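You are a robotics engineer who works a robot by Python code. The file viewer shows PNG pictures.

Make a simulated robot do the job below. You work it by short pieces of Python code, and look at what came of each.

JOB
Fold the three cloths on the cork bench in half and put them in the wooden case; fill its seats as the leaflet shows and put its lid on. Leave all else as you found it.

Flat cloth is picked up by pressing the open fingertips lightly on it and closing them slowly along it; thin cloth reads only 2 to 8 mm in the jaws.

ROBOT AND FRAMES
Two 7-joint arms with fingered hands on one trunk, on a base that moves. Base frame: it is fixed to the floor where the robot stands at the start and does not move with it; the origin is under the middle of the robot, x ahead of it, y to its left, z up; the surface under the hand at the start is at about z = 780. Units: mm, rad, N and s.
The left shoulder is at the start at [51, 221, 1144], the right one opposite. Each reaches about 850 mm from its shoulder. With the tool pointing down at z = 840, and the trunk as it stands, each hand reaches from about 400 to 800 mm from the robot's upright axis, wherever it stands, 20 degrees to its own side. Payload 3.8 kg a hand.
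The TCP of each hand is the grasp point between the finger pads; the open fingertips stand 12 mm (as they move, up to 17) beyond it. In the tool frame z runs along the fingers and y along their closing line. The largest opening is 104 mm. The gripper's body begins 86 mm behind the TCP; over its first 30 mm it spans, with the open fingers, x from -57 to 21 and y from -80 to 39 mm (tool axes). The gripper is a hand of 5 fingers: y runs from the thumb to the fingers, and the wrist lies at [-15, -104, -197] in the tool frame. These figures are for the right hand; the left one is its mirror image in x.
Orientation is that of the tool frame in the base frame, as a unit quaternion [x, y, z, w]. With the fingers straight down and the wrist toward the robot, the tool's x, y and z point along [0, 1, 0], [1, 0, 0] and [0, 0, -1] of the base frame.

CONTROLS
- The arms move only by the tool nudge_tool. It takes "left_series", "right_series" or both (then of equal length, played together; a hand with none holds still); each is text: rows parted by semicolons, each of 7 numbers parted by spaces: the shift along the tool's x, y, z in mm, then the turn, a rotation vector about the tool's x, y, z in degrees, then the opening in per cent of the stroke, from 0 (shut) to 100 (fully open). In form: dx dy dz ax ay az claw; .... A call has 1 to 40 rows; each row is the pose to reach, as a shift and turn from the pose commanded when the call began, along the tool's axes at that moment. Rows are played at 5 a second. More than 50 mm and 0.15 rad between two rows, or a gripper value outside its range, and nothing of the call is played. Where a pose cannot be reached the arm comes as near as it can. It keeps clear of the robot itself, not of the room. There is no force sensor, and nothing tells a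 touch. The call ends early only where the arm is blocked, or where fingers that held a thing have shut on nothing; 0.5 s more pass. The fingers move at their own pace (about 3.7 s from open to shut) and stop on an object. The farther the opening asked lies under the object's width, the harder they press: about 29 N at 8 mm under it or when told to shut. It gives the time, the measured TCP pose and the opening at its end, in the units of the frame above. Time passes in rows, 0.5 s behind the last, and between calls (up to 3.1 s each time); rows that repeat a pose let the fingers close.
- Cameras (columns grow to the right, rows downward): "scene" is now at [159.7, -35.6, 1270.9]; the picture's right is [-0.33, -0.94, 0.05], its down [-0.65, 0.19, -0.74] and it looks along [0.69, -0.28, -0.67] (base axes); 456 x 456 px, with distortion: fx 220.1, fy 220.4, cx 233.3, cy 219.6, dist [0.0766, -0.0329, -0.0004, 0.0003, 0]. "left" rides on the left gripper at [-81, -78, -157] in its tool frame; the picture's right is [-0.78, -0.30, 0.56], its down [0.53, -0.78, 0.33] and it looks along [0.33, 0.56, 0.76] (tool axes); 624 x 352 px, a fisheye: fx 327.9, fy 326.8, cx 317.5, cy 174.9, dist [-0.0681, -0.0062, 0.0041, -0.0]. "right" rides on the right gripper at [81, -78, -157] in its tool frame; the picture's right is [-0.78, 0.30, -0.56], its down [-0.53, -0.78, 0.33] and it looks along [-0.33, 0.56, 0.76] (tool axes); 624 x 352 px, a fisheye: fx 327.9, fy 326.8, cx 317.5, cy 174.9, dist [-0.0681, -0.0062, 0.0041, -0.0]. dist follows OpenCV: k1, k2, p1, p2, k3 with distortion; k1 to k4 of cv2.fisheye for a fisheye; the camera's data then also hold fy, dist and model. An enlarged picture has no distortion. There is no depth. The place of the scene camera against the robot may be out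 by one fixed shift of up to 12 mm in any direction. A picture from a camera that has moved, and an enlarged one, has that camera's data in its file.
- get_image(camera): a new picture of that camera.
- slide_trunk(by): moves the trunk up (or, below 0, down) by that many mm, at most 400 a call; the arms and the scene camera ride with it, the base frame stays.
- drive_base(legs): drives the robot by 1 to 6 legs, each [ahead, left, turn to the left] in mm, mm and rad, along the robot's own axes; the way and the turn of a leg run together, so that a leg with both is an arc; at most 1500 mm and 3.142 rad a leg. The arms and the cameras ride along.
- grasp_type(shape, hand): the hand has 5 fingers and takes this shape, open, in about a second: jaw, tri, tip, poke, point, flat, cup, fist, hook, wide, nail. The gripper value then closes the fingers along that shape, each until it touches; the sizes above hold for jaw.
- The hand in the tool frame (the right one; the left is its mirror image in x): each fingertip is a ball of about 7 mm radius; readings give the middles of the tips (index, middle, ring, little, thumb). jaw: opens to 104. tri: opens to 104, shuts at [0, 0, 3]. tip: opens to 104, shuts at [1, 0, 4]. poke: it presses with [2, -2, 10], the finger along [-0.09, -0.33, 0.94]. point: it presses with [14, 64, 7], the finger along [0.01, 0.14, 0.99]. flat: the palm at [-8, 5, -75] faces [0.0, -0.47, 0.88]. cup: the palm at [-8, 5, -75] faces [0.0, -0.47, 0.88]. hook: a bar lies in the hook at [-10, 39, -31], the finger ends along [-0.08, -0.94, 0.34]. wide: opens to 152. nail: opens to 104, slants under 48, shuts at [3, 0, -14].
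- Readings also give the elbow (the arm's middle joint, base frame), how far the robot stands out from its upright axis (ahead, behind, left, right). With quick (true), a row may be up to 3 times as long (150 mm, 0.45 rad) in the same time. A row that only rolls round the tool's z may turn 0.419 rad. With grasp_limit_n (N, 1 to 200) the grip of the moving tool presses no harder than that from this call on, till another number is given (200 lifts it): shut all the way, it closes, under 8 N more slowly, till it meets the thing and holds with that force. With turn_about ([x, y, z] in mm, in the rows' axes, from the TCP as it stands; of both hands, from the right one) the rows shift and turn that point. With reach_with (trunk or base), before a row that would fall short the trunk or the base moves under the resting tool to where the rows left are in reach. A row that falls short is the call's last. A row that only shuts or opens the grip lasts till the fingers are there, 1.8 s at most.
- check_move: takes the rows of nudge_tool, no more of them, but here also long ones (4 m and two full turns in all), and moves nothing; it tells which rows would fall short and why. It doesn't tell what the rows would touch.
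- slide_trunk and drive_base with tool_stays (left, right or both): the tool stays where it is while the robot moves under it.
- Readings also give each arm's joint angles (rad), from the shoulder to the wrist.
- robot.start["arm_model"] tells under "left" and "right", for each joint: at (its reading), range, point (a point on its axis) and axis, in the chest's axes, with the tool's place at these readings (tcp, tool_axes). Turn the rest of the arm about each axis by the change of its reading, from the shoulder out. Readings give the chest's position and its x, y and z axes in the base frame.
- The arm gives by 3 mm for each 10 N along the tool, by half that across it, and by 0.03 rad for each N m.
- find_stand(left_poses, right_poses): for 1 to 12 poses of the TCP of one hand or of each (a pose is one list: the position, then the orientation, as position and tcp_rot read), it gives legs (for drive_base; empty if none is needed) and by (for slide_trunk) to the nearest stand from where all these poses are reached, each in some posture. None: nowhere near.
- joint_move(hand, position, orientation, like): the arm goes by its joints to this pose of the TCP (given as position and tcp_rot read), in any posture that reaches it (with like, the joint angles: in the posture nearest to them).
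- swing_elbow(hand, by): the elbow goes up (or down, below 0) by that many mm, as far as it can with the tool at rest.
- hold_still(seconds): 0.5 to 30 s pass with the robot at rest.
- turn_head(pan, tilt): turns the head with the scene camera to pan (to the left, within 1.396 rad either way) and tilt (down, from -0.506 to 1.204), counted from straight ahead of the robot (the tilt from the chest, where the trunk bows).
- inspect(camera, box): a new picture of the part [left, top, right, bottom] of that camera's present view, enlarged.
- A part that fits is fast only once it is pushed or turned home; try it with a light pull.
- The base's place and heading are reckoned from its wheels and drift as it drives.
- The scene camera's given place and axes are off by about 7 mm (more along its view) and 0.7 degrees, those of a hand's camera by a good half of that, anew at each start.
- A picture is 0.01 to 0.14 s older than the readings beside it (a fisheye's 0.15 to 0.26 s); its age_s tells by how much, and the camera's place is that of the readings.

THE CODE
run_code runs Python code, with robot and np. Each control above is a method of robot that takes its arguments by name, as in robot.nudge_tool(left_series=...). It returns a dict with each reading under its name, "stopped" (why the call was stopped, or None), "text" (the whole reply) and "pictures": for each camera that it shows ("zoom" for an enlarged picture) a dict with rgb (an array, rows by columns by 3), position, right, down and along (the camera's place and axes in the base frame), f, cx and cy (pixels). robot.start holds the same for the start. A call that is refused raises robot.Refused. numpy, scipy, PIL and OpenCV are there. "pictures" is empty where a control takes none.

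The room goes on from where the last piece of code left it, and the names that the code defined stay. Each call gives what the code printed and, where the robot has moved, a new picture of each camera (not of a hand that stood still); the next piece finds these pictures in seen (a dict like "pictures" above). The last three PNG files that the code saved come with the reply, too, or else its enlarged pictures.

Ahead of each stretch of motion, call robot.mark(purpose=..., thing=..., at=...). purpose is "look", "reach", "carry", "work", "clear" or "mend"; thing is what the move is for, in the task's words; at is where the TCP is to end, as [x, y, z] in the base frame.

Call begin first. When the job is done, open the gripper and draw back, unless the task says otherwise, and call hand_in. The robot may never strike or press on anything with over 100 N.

Request:
begin()

```text
The code runs in /workdir/runs/start0.
clock: 0.0
left_position: [492.0, -68.1, 1018.4]
left_tcp_rot: [0.709, 0.705, -0.002, 0.001]
left_finger_gap: 103.7
left_shape: jaw
left_fingertips: [[-6.0, 57.2, 3.1], [11.3, 58.5, 4.1], [27.9, 59.7, 0.4], [43.1, 57.4, -18.7], [0.4, -59.6, 1.7]]
left_joint angles: [1.719, 0.258, -1.372, 1.772, 0.965, -1.689, 1.408]
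left_elbow: [340.9, 268.0, 1151.0]
right_position: [348.7, -410.8, 916.7]
right_tcp_rot: [0.708, 0.706, -0.004, -0.002]
right_finger_gap: 103.7
right_shape: jaw
right_fingertips: [[5.9, 57.6, 3.0], [-10.0, 58.9, 3.8], [-28.6, 58.4, -0.7], [-42.5, 57.0, -19.6], [0.8, -58.6, 2.3]]
right_joint angles: [0.44, 2.421, -0.866, 2.395, 1.372, -0.154, 0.714]
right_elbow: [10.1, -431.1, 1345.0]
trunk travel left (down, up): [-223.0, 234.0]
robot x, y, heading: [-4.3, 0.2, -0.0]
stands out: [570.0, 320.0, 330.0, 500.0]
chest position: [11.9, -0.1, 1149.6]
chest axes: [[0.9896, 0.0001, -0.144], [-0.0001, 1.0, 0.0001], [0.144, -0.0001, 0.9896]]
head pan, tilt: [-0.346, 0.6]
at 0 s; pictures: scene, right, left
```

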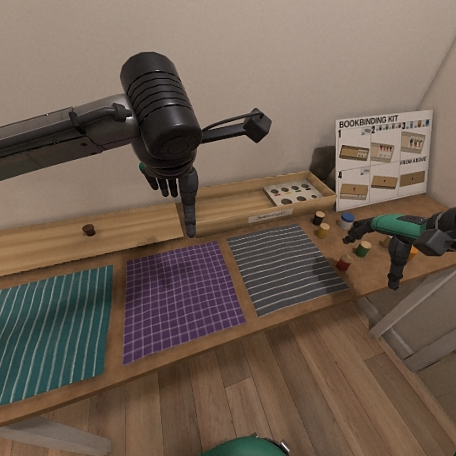

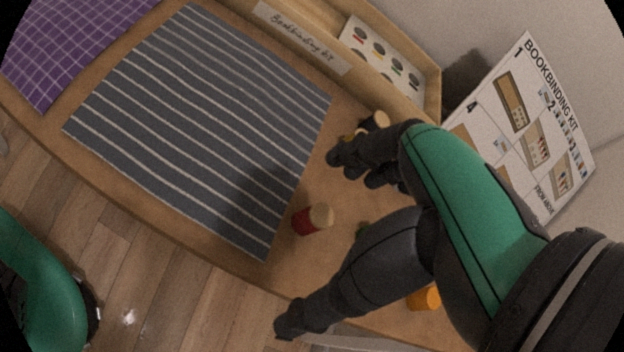

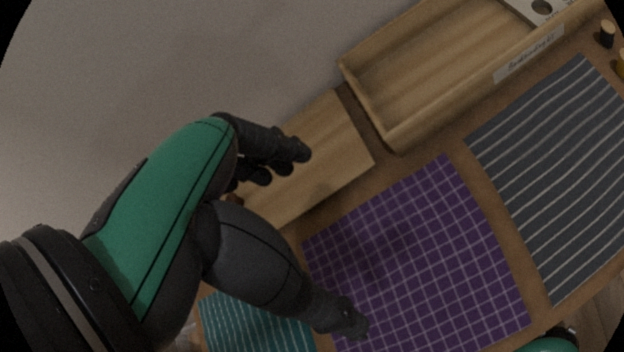

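```python
import numpy as np, json, cv2
from PIL import Image
print(robot.start.keys())
for k,v in robot.start.items():
    if k not in('pictures','text'): print(k,v)
for c,p in robot.start['pictures'].items():
    print(c,{k:v for k,v in p.items() if k!='rgb'})
r=robot.inspect(camera='scene',box=[325,100,440,215])
print(r['text'])
r=robot.inspect(camera='scene',box=[250,160,400,290])
r=robot.inspect(camera='right',box=[440,20,610,240])
```

```text
dict_keys(['stopped', 'text', 'clock', 'left_position', 'left_tcp_rot', 'left_finger_gap', 'left_shape', 'left_fingertips', 'left_joint angles', 'left_elbow', 'right_position', 'right_tcp_rot', 'right_finger_gap', 'right_shape', 'right_fingertips', 'right_joint angles', 'right_elbow', 'trunk travel left (down, up)', 'robot x, y, heading', 'stands out', 'chest position', 'chest axes', 'head pan, tilt', 'pictures', 'arm_model'])
stopped None
clock 0.0
left_position [492.0, -68.1, 1018.4]
left_tcp_rot [0.709, 0.705, -0.002, 0.001]
left_finger_gap 103.7
left_shape jaw
left_fingertips [[-6.0, 57.2, 3.1], [11.3, 58.5, 4.1], [27.9, 59.7, 0.4], [43.1, 57.4, -18.7], [0.4, -59.6, 1.7]]
left_joint angles [1.719, 0.258, -1.372, 1.772, 0.965, -1.689, 1.408]
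left_elbow [340.9, 268.0, 1151.0]
right_position [348.7, -410.8, 916.7]
right_tcp_rot [0.708, 0.706, -0.004, -0.002]
right_finger_gap 103.7
right_shape jaw
right_fingertips [[5.9, 57.6, 3.0], [-10.0, 58.9, 3.8], [-28.6, 58.4, -0.7], [-42.5, 57.0, -19.6], [0.8, -58.6, 2.3]]
right_joint angles [0.44, 2.421, -0.866, 2.395, 1.372, -0.154, 0.714]
right_elbow [10.1, -431.1, 1345.0]
trunk travel left (down, up) [-223.0, 234.0]
robot x, y, heading [-4.3, 0.2, -0.0]
stands out [570.0, 320.0, 330.0, 500.0]
chest position [11.9, -0.1, 1149.6]
chest axes [[0.9896, 0.0001, -0.144], [-0.0001, 1.0, 0.0001], [0.144, -0.0001, 0.9896]]
head pan, tilt [-0.346, 0.6]
arm_model {'left': {'at': [1.71863, 0.25796, -1.37113, 1.77081, 0.96604, -1.68965, 1.40796], 'range': [[-1.15192, 2.96706], [-0.40143, 2.56563], [-2.56563, 2.56563], [0.03491, 2.51327], [-2.86234, 2.86234], [-2.00713, 2.00713], [-3.00197, 3.00197]], 'point': [[39.7, 152.2, 0.2], [39.7, 221.2, 0.2], [123.5, 243.6, 12.7], [325.5, 267.7, 48.7], [357.0, 166.7, 75.2], [362.3, -51.7, 119.8], [401.3, -52.0, 81.1]], 'axis': [[0.0, -1.0, 0.0001], [-0.1474, 0.0001, 0.9891], [-0.9563, -0.2552, -0.1425], [0.1945, -0.1918, -0.962], [-0.0237, 0.9795, -0.2001], [-0.696, -0.1599, -0.7], [-0.7097, 0.0056, 0.7045]], 'slides': [False, False, False, False, False, False, False], 'tcp': [493.7, -67.9, -60.4], 'tool_axes': [[0.0055, 1.0, -0.0024], [0.9897, -0.0051, 0.1429], [0.1429, -0.0031, -0.9897]]}, 'right': {'at': [0.44017, 2.42025, -0.86656, 2.39512, 1.37218, -0.15341, 0.71454], 'range': [[-1.15192, 2.96706], [-0.40143, 2.56563], [-2.56563, 2.56563], [0.03491, 2.51327], [-2.86234, 2.86234], [-2.00713, 2.00713], [-3.00197, 3.00197]], 'point': [[39.7, -152.0, 0.2], [39.7, -221.0, 0.3], [11.7, -278.8, 59.8], [-30.1, -430.7, 193.3], [62.6, -446.3, 138.0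], [236.2, -424.9, -0.3], [274.9, -425.1, -39.4]], 'axis': [[0.0, -1.0, 0.0001], [-0.9046, 0.0, -0.4263], [-0.3202, -0.6603, 0.6793], [0.507, 0.4863, 0.7116], [0.7785, 0.096, -0.6203], [0.4628, -0.7555, 0.4638], [0.7045, -0.0041, -0.7097]], 'slides': [False, False, False, False, False, False, False], 'tcp': [366.4, -410.8, -181.7], 'tool_axes': [[0.0031, 1.0, -0.0027], [0.9908, -0.0027, 0.1356], [0.1356, -0.0031, -0.9908]]}}
scene {'position': array([ 159.7,  -35.6, 1270.9]), 'right': array([-0.3345, -0.9412,  0.0486]), 'down': array([-0.6452,  0.1911, -0.7397]), 'along': array([ 0.6869, -0.2788, -0.6711]), 'f': 220.1, 'cx': 233.3, 'cy': 219.6, 'fy': 220.4, 'dist': array([ 0.0766, -0.0329, -0.0004,  0.0003,  0.    ]), 'model': 'radial', 'age_s': 0.023}
right {'position': array([ 271.7, -328.9, 1075. ]), 'right': array([ 0.3005, -0.7761,  0.5545]), 'down': array([-0.781 , -0.5339, -0.3241]), 'along': array([ 0.5475, -0.3357, -0.7666]), 'f': 327.9, 'cx': 317.5, 'cy': 174.9, 'fy': 326.8, 'dist': array([-0.0681, -0.0062,  0.0041, -0.    ]), 'model': 'fisheye', 'age_s': 0.186}
left {'position': array([ 415. , -148.4, 1176.6]), 'right': array([-0.3005, -0.7755, -0.5552]), 'down': array([-0.7757,  0.5375, -0.331 ]), 'along': array([ 0.555 ,  0.3312, -0.763 ]), 'f': 327.9, 'cx': 317.5, 'cy': 174.9, 'fy': 326.8, 'dist': array([-0.0681, -0.0062,  0.0041, -0.    ]), 'model': 'fisheye', 'age_s': 0.178}
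4.08 times; it has an f, cx and cy of its own
at 0 s; pictures: 002_zoom.png, 003_zoom.png, 004_zoom.png
```

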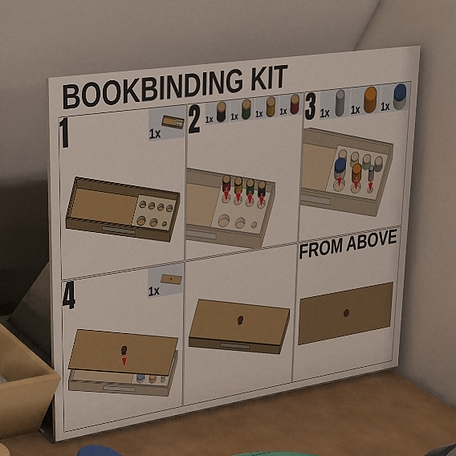

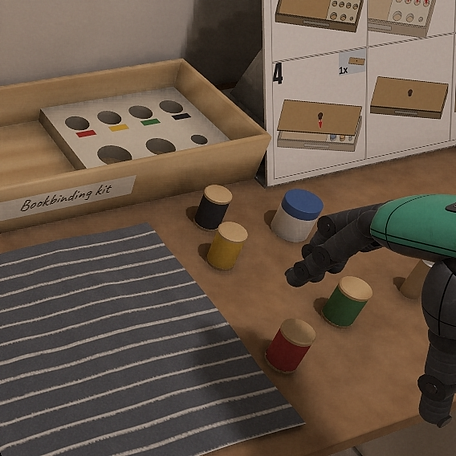

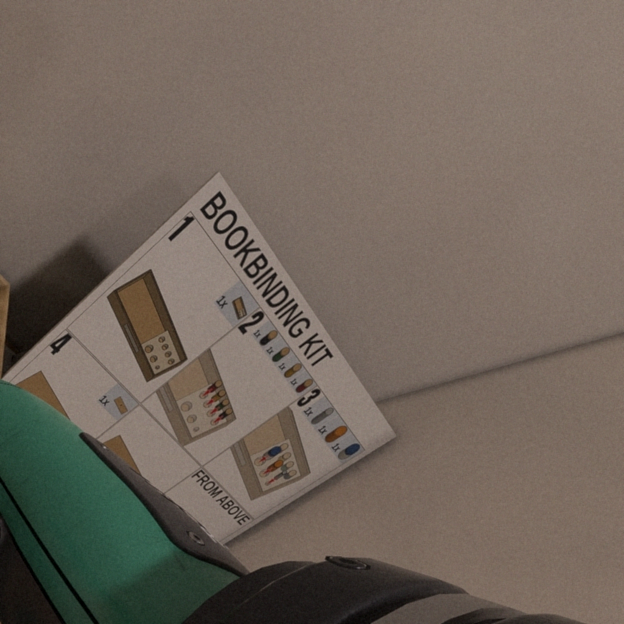

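```python
def zoom(cam,box,name=None,scale=2):
    r=robot.inspect(camera=cam,box=box)
    p=r['pictures']['zoom']
    if name:
        im=Image.fromarray(p['rgb'])
        im=im.resize((int(im.width*scale),int(im.height*scale)),Image.BICUBIC)
        im.save(name)
    return p
z=zoom('scene',[368,118,404,166],'a.png')
z=zoom('scene',[398,110,434,160],'b.png')
z=zoom('scene',[258,170,330,215],'c.png')
```

```text
at 0 s; pictures: a.png, b.png, c.png
```

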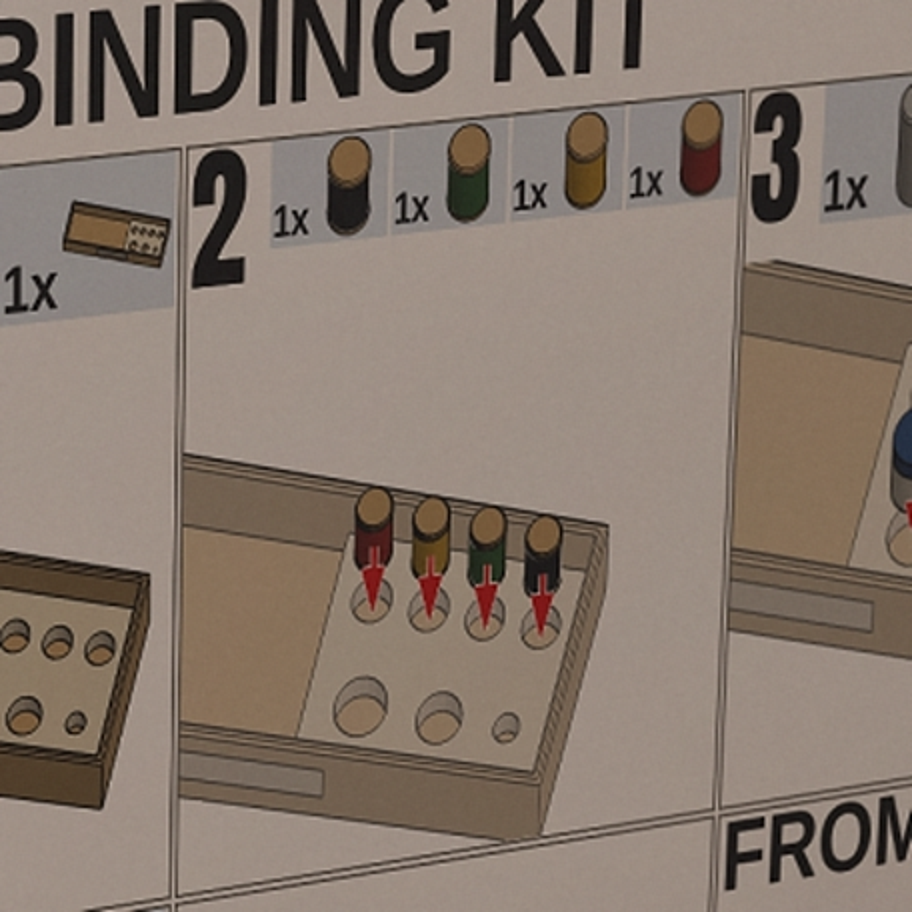

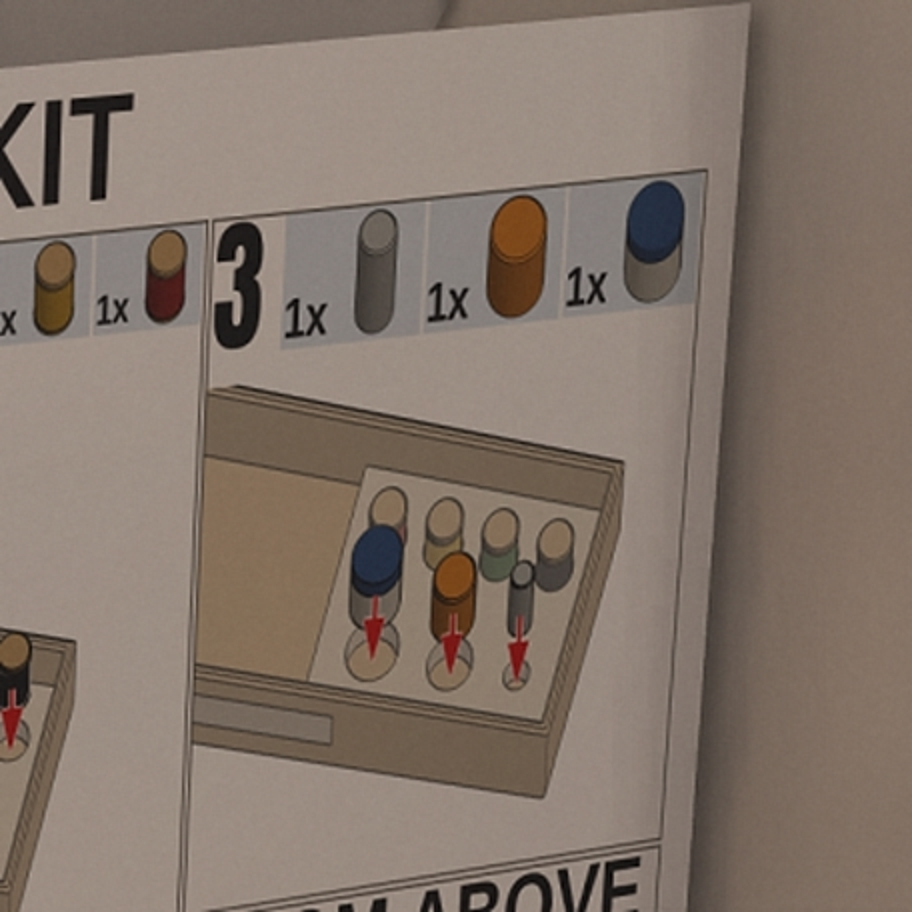

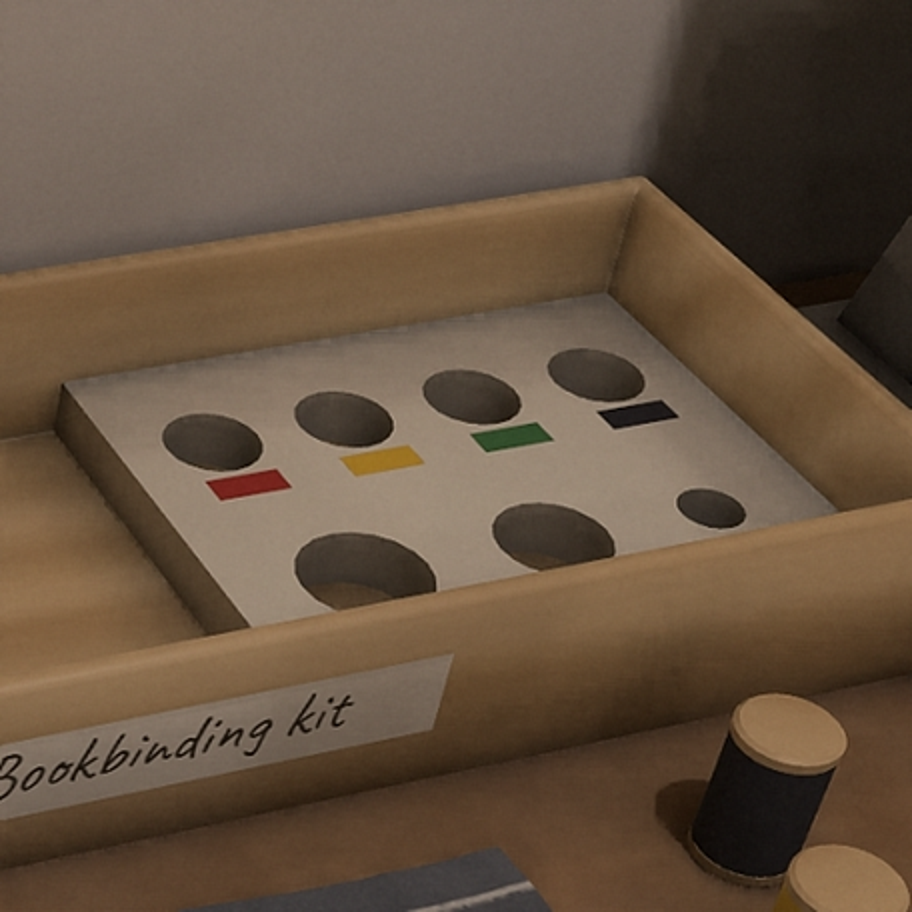

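```python
z=zoom('scene',[300,195,456,310],'a.png')
z=zoom('scene',[0,185,230,330],'b.png')
z=zoom('scene',[335,155,432,212],'c.png')
```

```text
at 0 s; pictures: a.png, b.png, c.png
```

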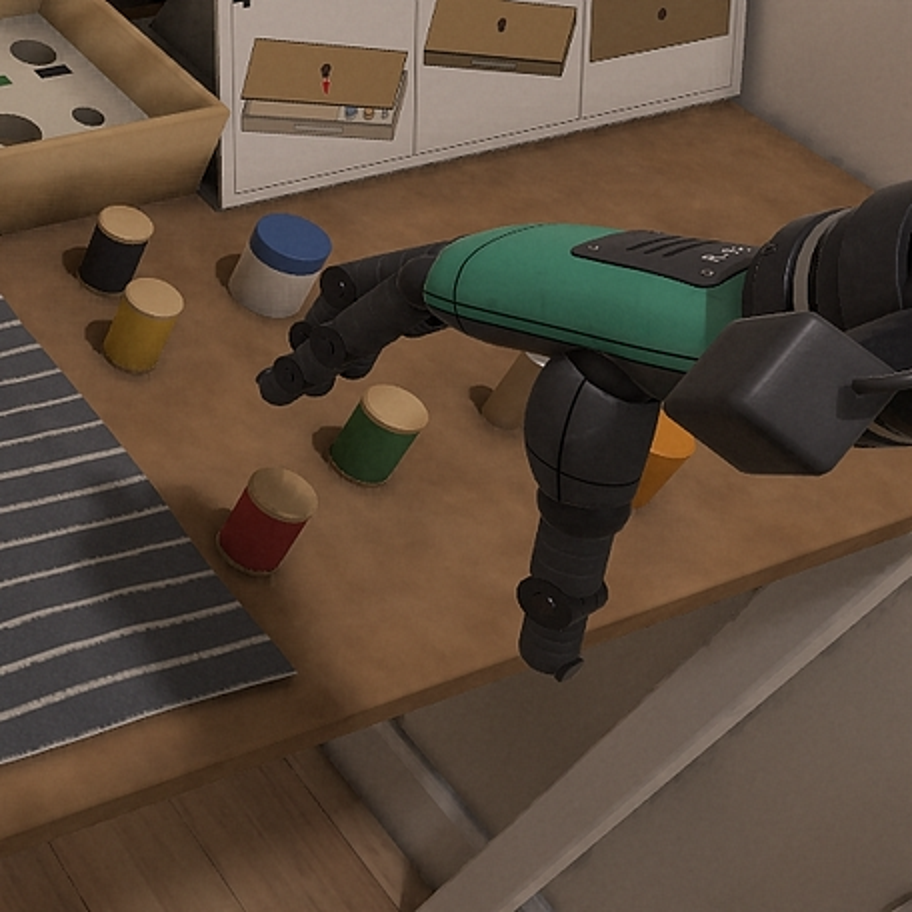

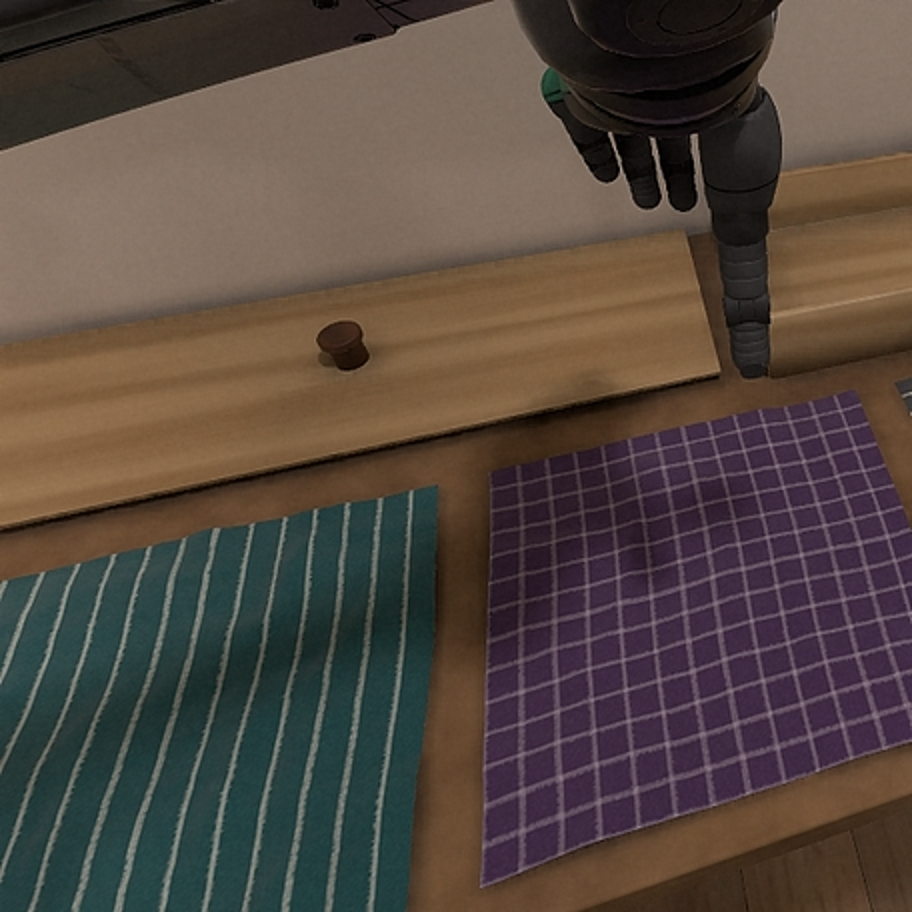

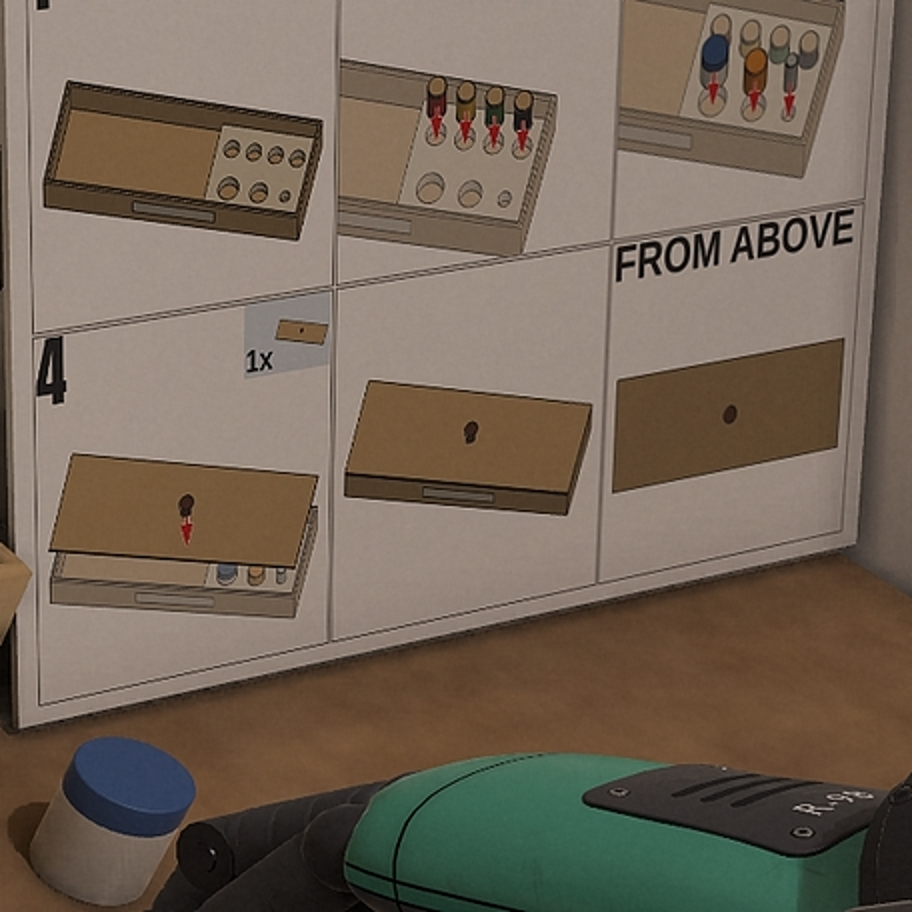

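```python
z=zoom('right',[270,80,480,350],'a.png',1.5)
z=zoom('left',[300,0,624,200],'b.png',1.5)
z=zoom('left',[170,60,450,352],'c.png',1.5)
```

```text
at 0 s; pictures: a.png, b.png, c.png
```

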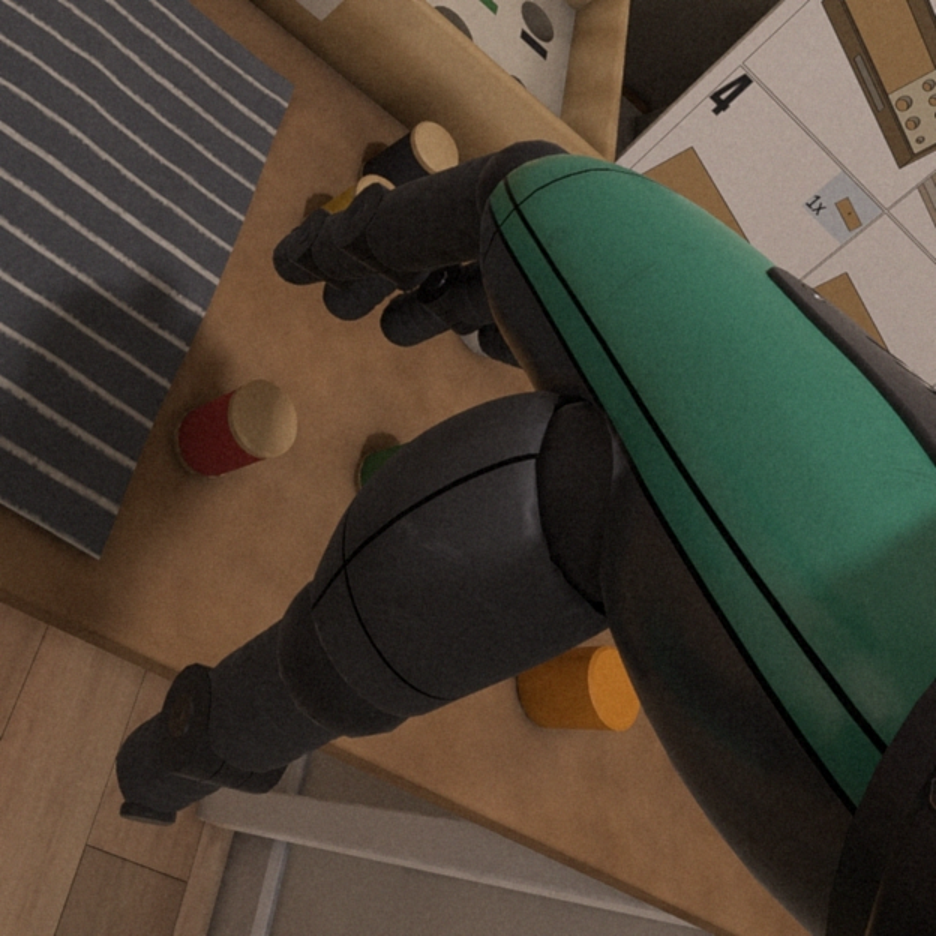

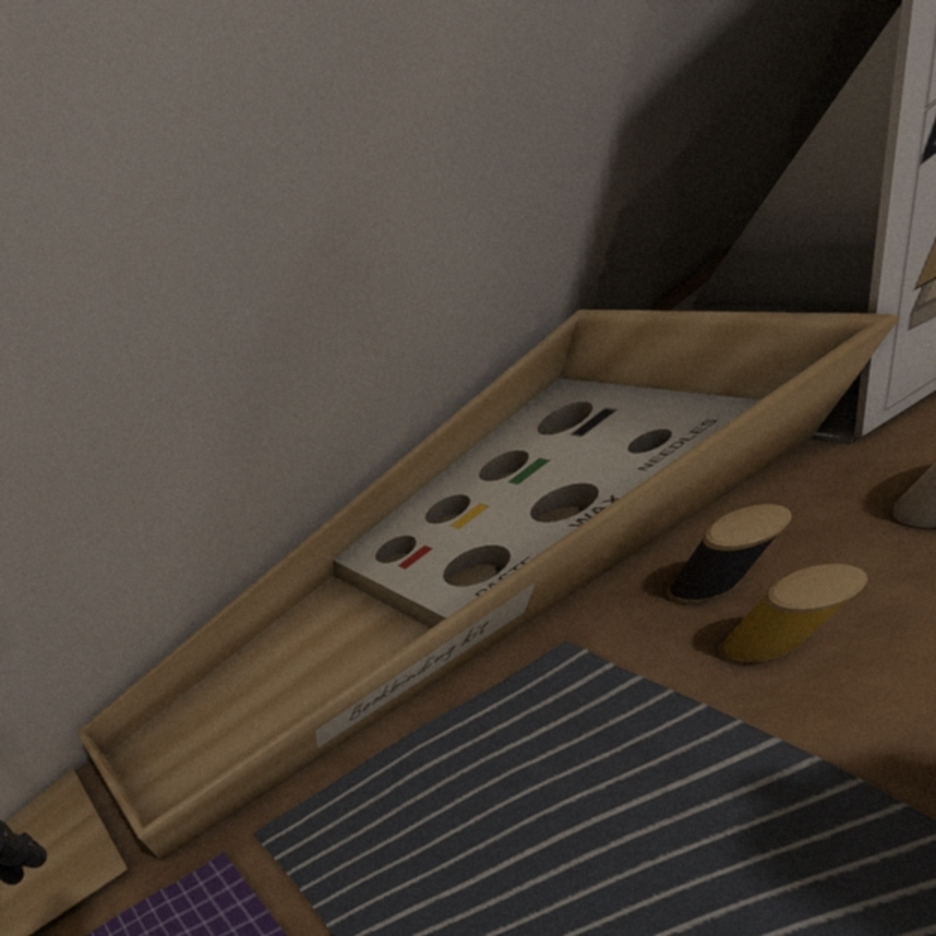

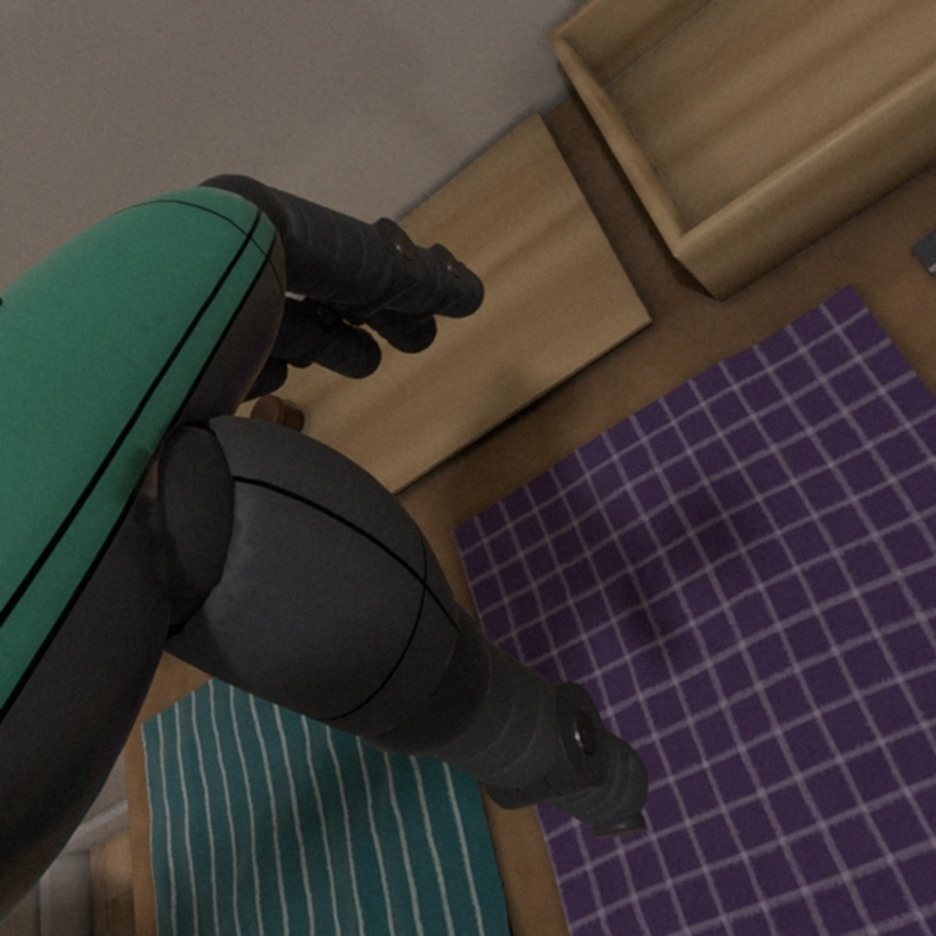

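```python
from scipy.spatial.transform import Rotation as Rot
def Rcam(p): return np.stack([p['right'],p['down'],p['along']],1)
def ray(p,u,v):
    fy=p.get('fy',p['f'])
    K=np.array([[p['f'],0,p['cx']],[0,fy,p['cy']],[0,0,1.]])
    pt=np.array([[[u,v]]],float)
    m=p.get('model')
    if m=='fisheye': x,y=cv2.fisheye.undistortPoints(pt,K,np.array(p['dist'],float))[0,0]
    elif m=='radial': x,y=cv2.undistortPoints(pt,K,np.array(p['dist'],float))[0,0]
    else: x,y=(u-p['cx'])/p['f'],(v-p['cy'])/fy
    d=Rcam(p)@np.array([x,y,1.]); return np.array(p['position'],float),d/np.linalg.norm(d)
def onz(p,u,v,z):
    o,d=ray(p,u,v); return o+d*(z-o[2])/d[2]
def proj(p,P):
    P=np.atleast_2d(np.array(P,float)); c=(P-p['position'])@Rcam(p)
    fy=p.get('fy',p['f']); m=p.get('model')
    z=np.maximum(c[:,2],1e-6)
    x,y=c[:,0]/z,c[:,1]/z
    if m=='fisheye':
        k=p['dist']; rr=np.hypot(c[:,0],c[:,1]); th=np.arctan2(rr,c[:,2])
        td=th*(1+k[0]*th**2+k[1]*th**4+k[2]*th**6+k[3]*th**8)
        x,y=c[:,0]/np.maximum(rr,1e-9)*td,c[:,1]/np.maximum(rr,1e-9)*td
    elif m=='radial':
        k1,k2,p1,p2,k3=p['dist']; r2=x*x+y*y; s=1+k1*r2+k2*r2**2+k3*r2**3
        s=np.where(r2>2.6,1e3,s)
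        x,y=x*s+2*p1*x*y+p2*(r2+2*x*x),y*s+p1*(r2+2*y*y)+2*p2*x*y
    return np.stack([x*p['f']+p['cx'],y*fy+p['cy']],1)
def tri(obs):
    A=np.zeros((3,3));b=np.zeros(3);rs=[]
    for p,u,v in obs:
        o,d=ray(p,u,v);M=np.eye(3)-np.outer(d,d);A+=M;b+=M@o;rs.append((o,M))
    X=np.linalg.solve(A,b); return X,[round(float(np.linalg.norm(M@(X-o))),1) for o,M in rs]
def ortho(p,z,xr,yr,s=1.0,name=None,grid=50):
    # picture: up=+x, right=-y
    xs=np.arange(xr[1],xr[0],-1/s); ys=np.arange(yr[1],yr[0],-1/s)
    X,Y=np.meshgrid(xs,ys,indexing='ij')
    uv=proj(p,np.stack([X.ravel(),Y.ravel(),np.full(X.size,z)],1)).astype(np.float32)
    im=cv2.remap(np.ascontiguousarray(p['rgb']),uv[:,0].reshape(X.shape),uv[:,1].reshape(X.shape),cv2.INTER_CUBIC)
    im=np.clip(im.astype(float)*1.4,0,255).astype(np.uint8)
    if grid:
        ov=im.copy()
        for x in range(int(np.ceil(xr[0]/grid))*grid,int(xr[1])+1,grid):
            r=int(round((xr[1]-x)*s)); cv2.line(ov,(0,r),(im.shape[1],r),(255,255,0),1); cv2.putText(im,str(x),(2,r-2),0,0.4,(255,255,255),1);cv2.putText(ov,str(x),(2,r-2),0,0.4,(255,255,255),1)
        for y in range(int(np.ceil(yr[0]/grid))*grid,int(yr[1])+1,grid):
            c=int(round((yr[1]-y)*s)); cv2.line(ov,(c,0),(c,im.shape[0]),(255,255,0),1); cv2.putText(im,str(y),(c+2,12),0,0.4,(255,255,255),1);cv2.putText(ov,str(y),(c+2,12),0,0.4,(255,255,255),1)
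        im=cv2.addWeighted(im,0.7,ov,0.3,0)
    if name: Image.fromarray(im).save(name)
    return im
P0=robot.start['pictures']
S0,R0,L0=P0['scene'],P0['right'],P0['left']
ortho(S0,780,(200,850),(-850,550),0.9,'a.png')
ortho(L0,780,(200,850),(-850,550),0.9,'b.png')
ortho(R0,780,(200,850),(-850,550),0.9,'c.png')
print(tri([(S0,227,238),(R0,189,3),(L0,464,138)]))
print(tri([(S0,258,317),(R0,62,130),(L0,553,306)]))
print(tri([(S0,297,224),(R0,332,97),(L0,580,54)]))
```

```text
(array([ 608.3762883 , -193.52695455,  771.35365177]), [9.6, 6.0, 10.8])
(array([ 356.54362149, -189.10157228,  763.6945853 ]), [7.2, 5.3, 4.4])
(array([ 602.56490626, -440.29823953,  777.54095593]), [14.3, 6.3, 9.7])
at 0 s; pictures: a.png, b.png, c.png
```

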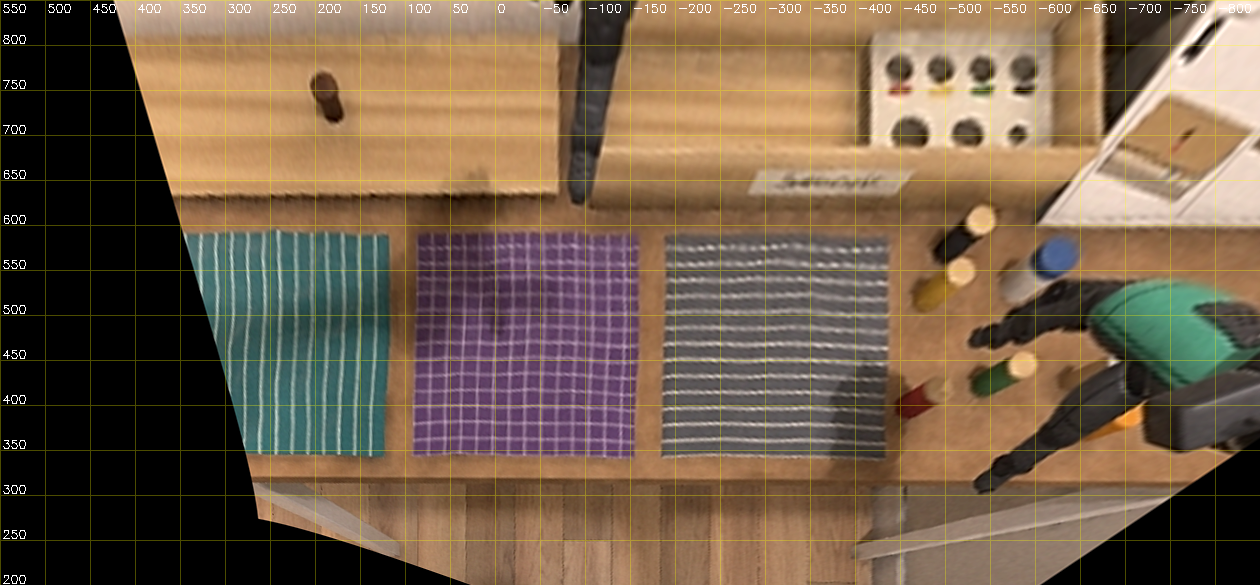

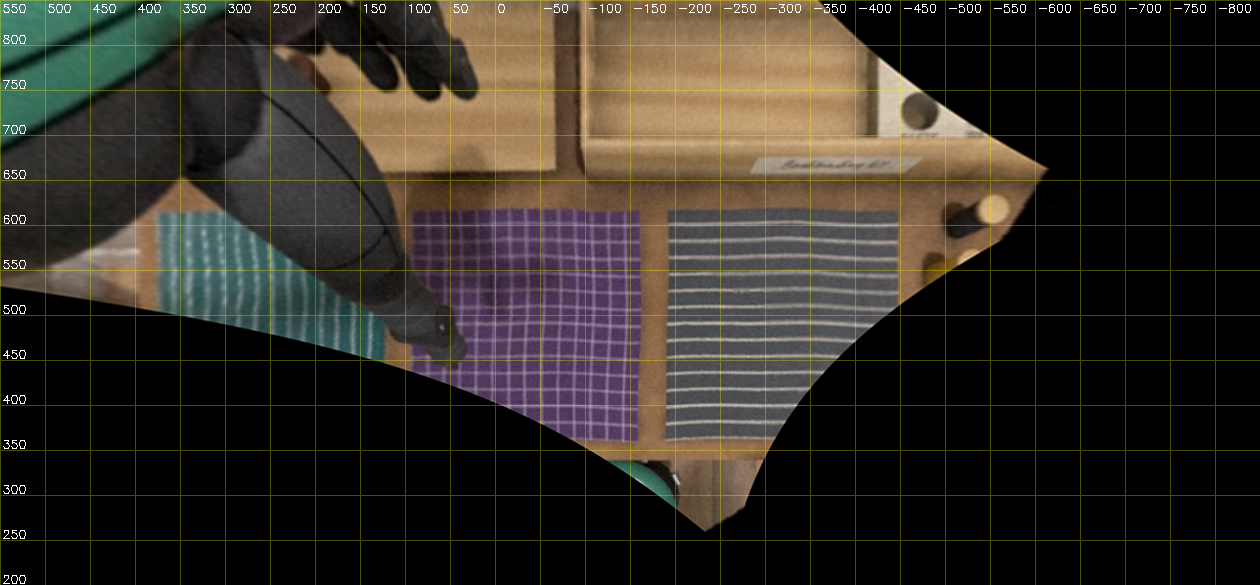

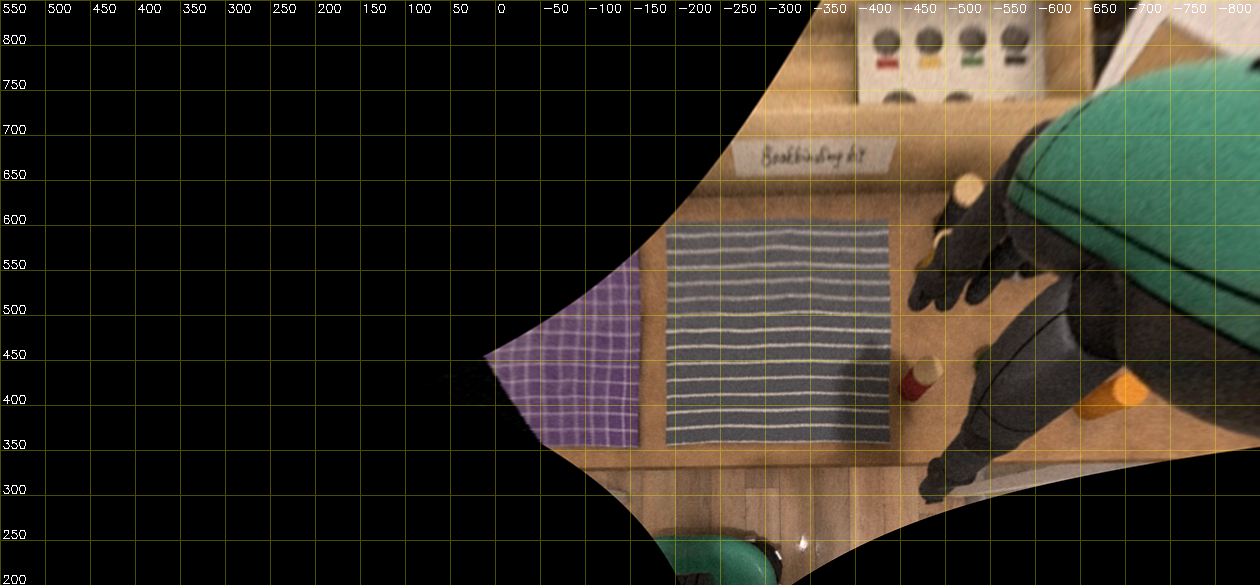

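```python
def tiles(cam,boxes):
    return [robot.inspect(camera=cam,box=[int(x) for x in b])['pictures']['zoom'] for b in boxes]
def ortho_multi(ps,z,xr,yr,s=1.0,name=None,grid=50,gain=1.4):
    xs=np.arange(xr[1],xr[0],-1/s); ys=np.arange(yr[1],yr[0],-1/s)
    X,Y=np.meshgrid(xs,ys,indexing='ij'); P=np.stack([X.ravel(),Y.ravel(),np.full(X.size,z)],1)
    out=np.zeros(X.shape+(3,),np.uint8); best=np.full(X.shape,-1e9)
    for p in ps:
        uv=proj(p,P).astype(np.float32); u=uv[:,0].reshape(X.shape); v=uv[:,1].reshape(X.shape)
        h,w=p['rgb'].shape[:2]
        m=np.minimum(np.minimum(u,w-1-u),np.minimum(v,h-1-v))
        sc=np.where(m>1,p['f']+m*0.01,-1e10)
        im=cv2.remap(np.ascontiguousarray(p['rgb']),u,v,cv2.INTER_CUBIC)
        k=sc>best; out[k]=im[k]; best[k]=sc[k]
    im=np.clip(out.astype(float)*gain,0,255).astype(np.uint8)
    if grid:
        ov=im.copy()
        for x in range(int(np.ceil(xr[0]/grid))*grid,int(xr[1])+1,grid):
            r=int(round((xr[1]-x)*s)); cv2.line(ov,(0,r),(im.shape[1],r),(255,255,0),1)
            for I in(im,ov): cv2.putText(I,str(x),(2,r-2),0,0.4,(255,255,255),1)
        for y in range(int(np.ceil(yr[0]/grid))*grid,int(yr[1])+1,grid):
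            c=int(round((yr[1]-y)*s)); cv2.line(ov,(c,0),(c,im.shape[0]),(255,255,0),1)
            for I in(im,ov): cv2.putText(I,str(y),(c+2,12),0,0.4,(255,255,255),1)
        im=cv2.addWeighted(im,0.75,ov,0.25,0)
    if name: Image.fromarray(im).save(name)
    return im
def zoom_px(cam,u,v,h):
    W,H=(456,456) if cam=='scene' else (624,352)
    u=min(max(u,h),W-h); v=min(max(v,h),H-h)
    return robot.inspect(camera=cam,box=[int(u-h),int(v-h),int(u+h),int(v+h)])['pictures']['zoom']
def montage(cam,base,pts,name,h=None,crop=70,mag=2,cols=4):
    # pts: name->(u,v) in base picture; gives crops of enlarged pictures, centred on the guess
    h=h or (38 if cam=='scene' else 52)
    cells=[];info={}
    for n,(u,v) in pts.items():
        zp=zoom_px(cam,u,v,h)
        o,d=ray(base,u,v); c=proj(zp,o+d*500)[0]
        M=np.array([[mag,0,crop*mag-c[0]*mag],[0,mag,crop*mag-c[1]*mag]],float)
        im=cv2.warpAffine(np.ascontiguousarray(zp['rgb']),M,(2*crop*mag,2*crop*mag),flags=cv2.INTER_CUBIC)
        im=np.clip(im*1.6,0,255).astype(np.uint8)
        cv2.putText(im,n,(3,14),0,0.5,(255,255,0),1)
        im[0,:]=255;im[:,0]=255
        cells.append(im); info[n]=(zp,M,len(cells)-1)
    S=2*crop*mag; rows=(len(cells)+cols-1)//cols
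    big=np.zeros((rows*S,cols*S,3),np.uint8)
    for i,c in enumerate(cells): big[i//cols*S:(i//cols+1)*S,i%cols*S:(i%cols+1)*S]=c
    Image.fromarray(big).save(name)
    return dict(info=info,S=S,cols=cols,base=base)
def pick(m,n,U,V):
    zp,M,i=m['info'][n]; U-=i%m['cols']*m['S']; V-=i//m['cols']*m['S']
    u=(U-M[0,2])/M[0,0]; v=(V-M[1,2])/M[1,1]
    o,d=ray(zp,u,v); return Rcam(m['base']).T@d   # unit ray in camera axes
print({k:v for k,v in z.items() if k!='rgb'})
mS=montage('scene',S0,dict(gFL=(227,238),gFR=(297,224),gNL=(258,317),gNR=(348,289),pFL=(127,260),pFR=(217,240),pNL=(123,364),pNR=(245,322),tFR=(112,265),tNR=(103,373),cFR=(308,171),cNR=(337,195),lidNR=(183,237),lidFR=(176,203),leafBL=(336,211),iFL=(264,187)),'a.png')
mL=montage('left',L0,dict(gFL=(464,138),gFR=(580,54),gNL=(553,306),pFL=(301,243),pFR=(445,153),pNR=(532,323),tFL=(197,301),cNL=(384,139),cFL=(338,62),lidNR=(375,164),lidFR=(334,88),cNLb=(397,155)),'b.png')
mR=montage('right',R0,dict(gFL=(189,3),gFR=(332,97),gNL=(62,130),gNR=(265,263),pNR=(42,114),cNR=(440,122),cFR=(441,69),iFL=(350,14)),'c.png')
```

```text
{'position': array([ 415. , -148.4, 1176.6]), 'right': array([-0.3005, -0.7755, -0.5552]), 'down': array([-0.7757,  0.5375, -0.331 ]), 'along': array([ 0.555 ,  0.3312, -0.763 ]), 'f': 567.8, 'cx': 331.7, 'cy': 231.4, 'age_s': 0.178}
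at 0 s; pictures: a.png, b.png, c.png
```

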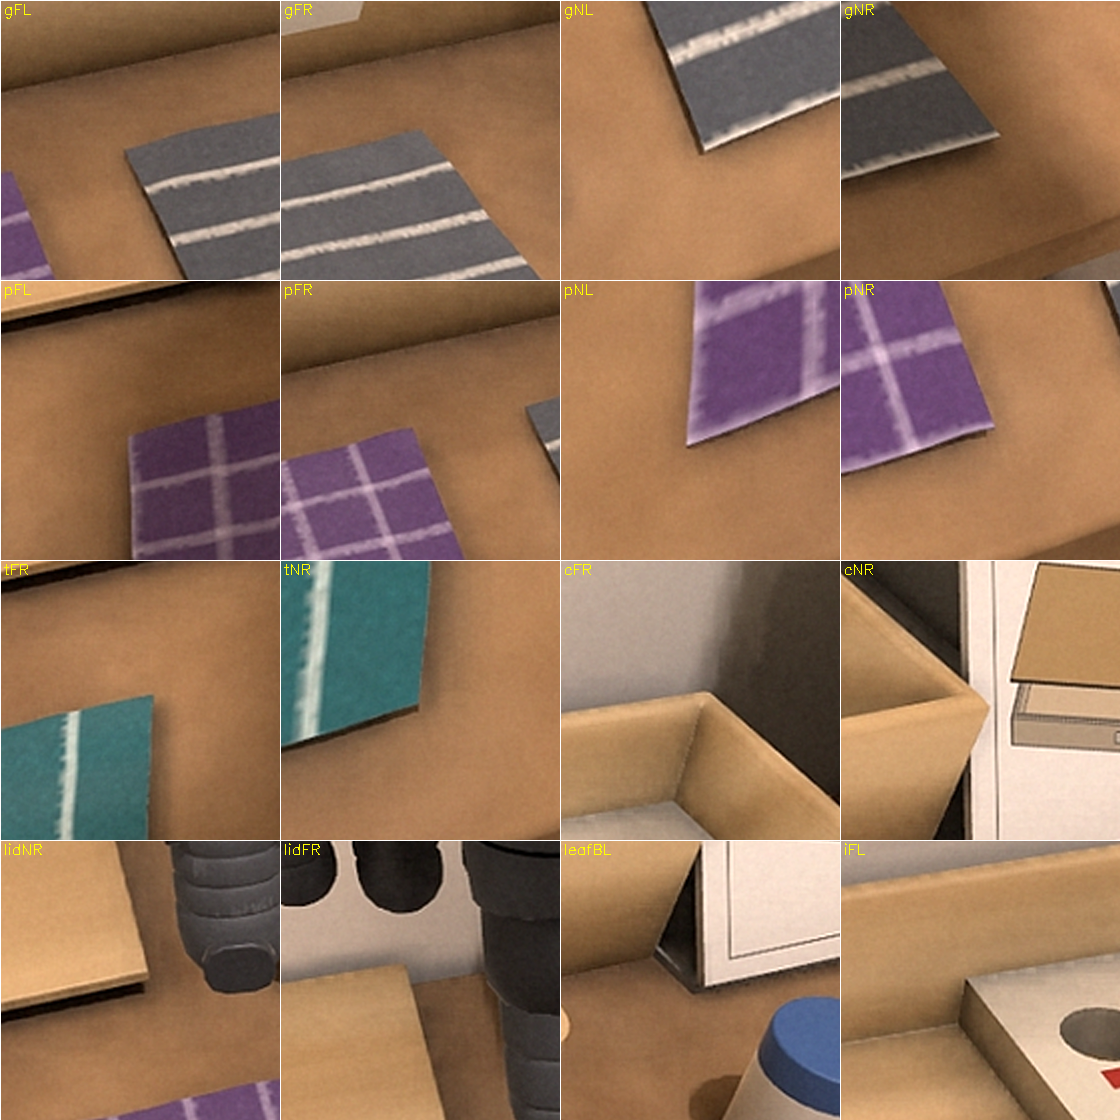

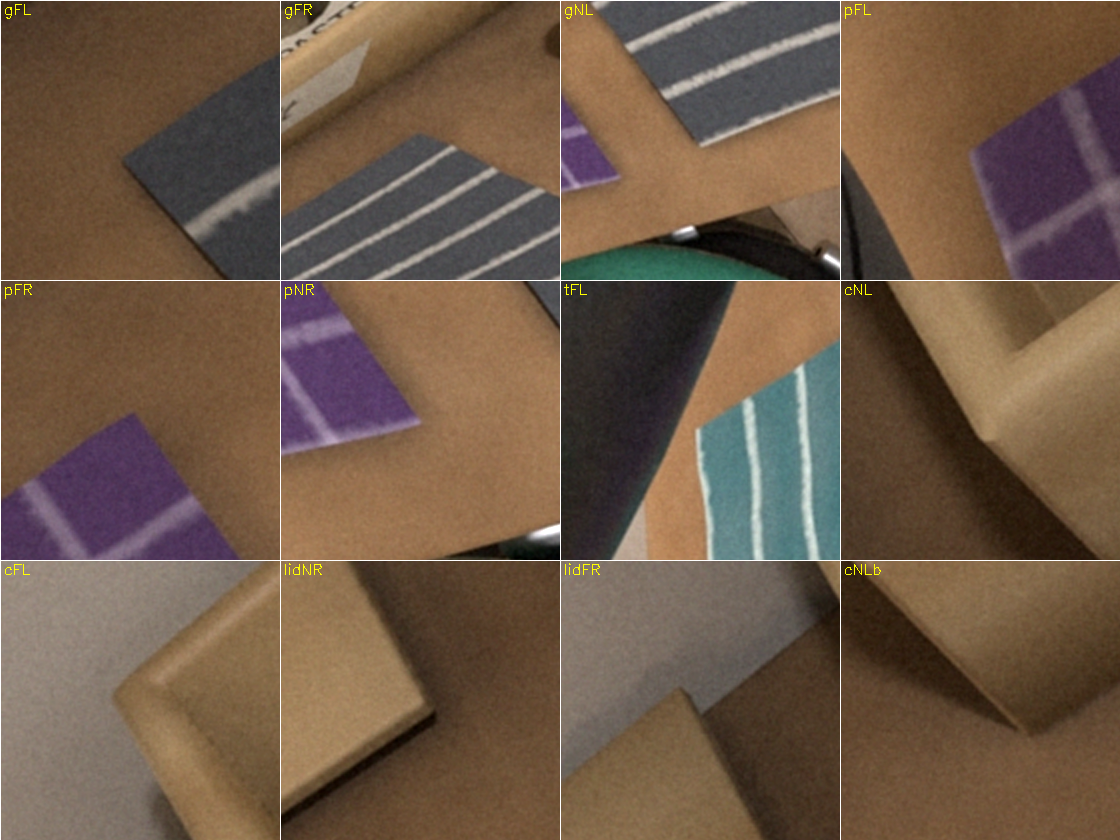

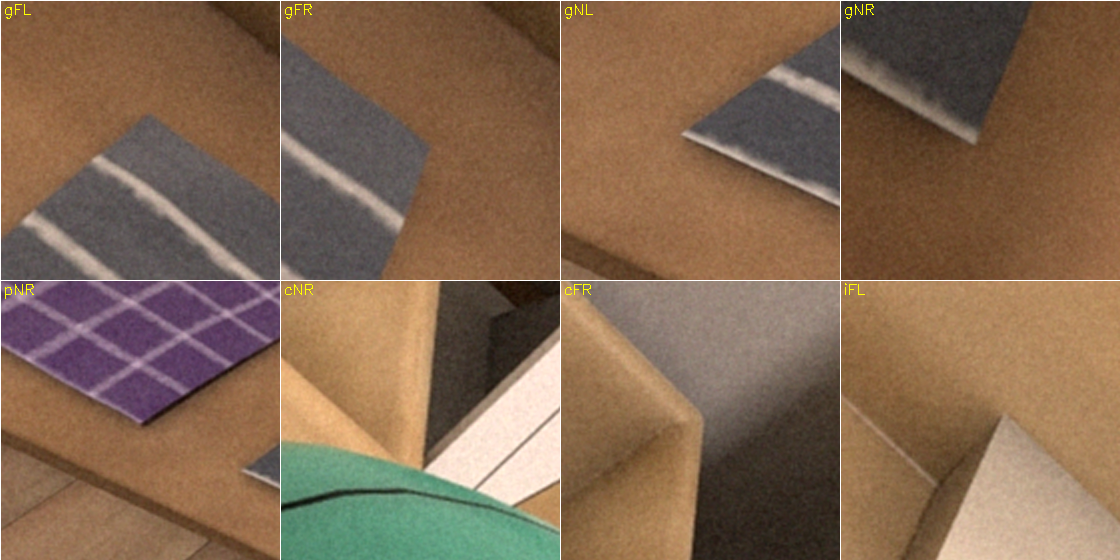

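```python
views={'S0':('scene',S0),'L0':('left',L0),'R0':('right',R0)}
obs=[]  # (view, landmark, unit ray in camera axes, sigma rad)
def addm(view,m,d,sig=0.001):
    for n,(U,V) in d.items(): obs.append((view,n,pick(m,n,U,V),sig))
addm('S0',mS,dict(gFL=(124,151),gFR=(420,130),gNL=(704,152),gNR=(1000,135),pFL=(129,437),pFR=(414,428),pNL=(687,445),pNR=(994,427),tFR=(154,695),tNR=(418,705),cFR=(708,692),cNR=(990,707),lidNR=(148,974),lidFR=(405,965),leafBL=(706,986),iFL=(967,980)))
addm('L0',mL,dict(gFL=(123,160),gFR=(416,133),gNL=(701,146),pFL=(970,151),pFR=(134,412),pNR=(420,423),tFL=(696,430),cNL=(985,438),cFL=(113,695),lidNR=(432,708),lidFR=(682,688),cNLb=(1030,737)))
addm('R0',mR,dict(gFL=(149,114),gFR=(431,148),gNL=(682,133),gNR=(976,144),pNR=(142,423),cFR=(703,415),iFL=(1006,413)))
zS=zoom('scene',[258,165,338,245],'a.png',2)
zL=zoom('left',[480,0,624,100],'b.png',1.5)
zR=zoom('right',[335,5,445,125],'c.png',1.5)
```

```text
at 0 s; pictures: a.png, b.png, c.png
```

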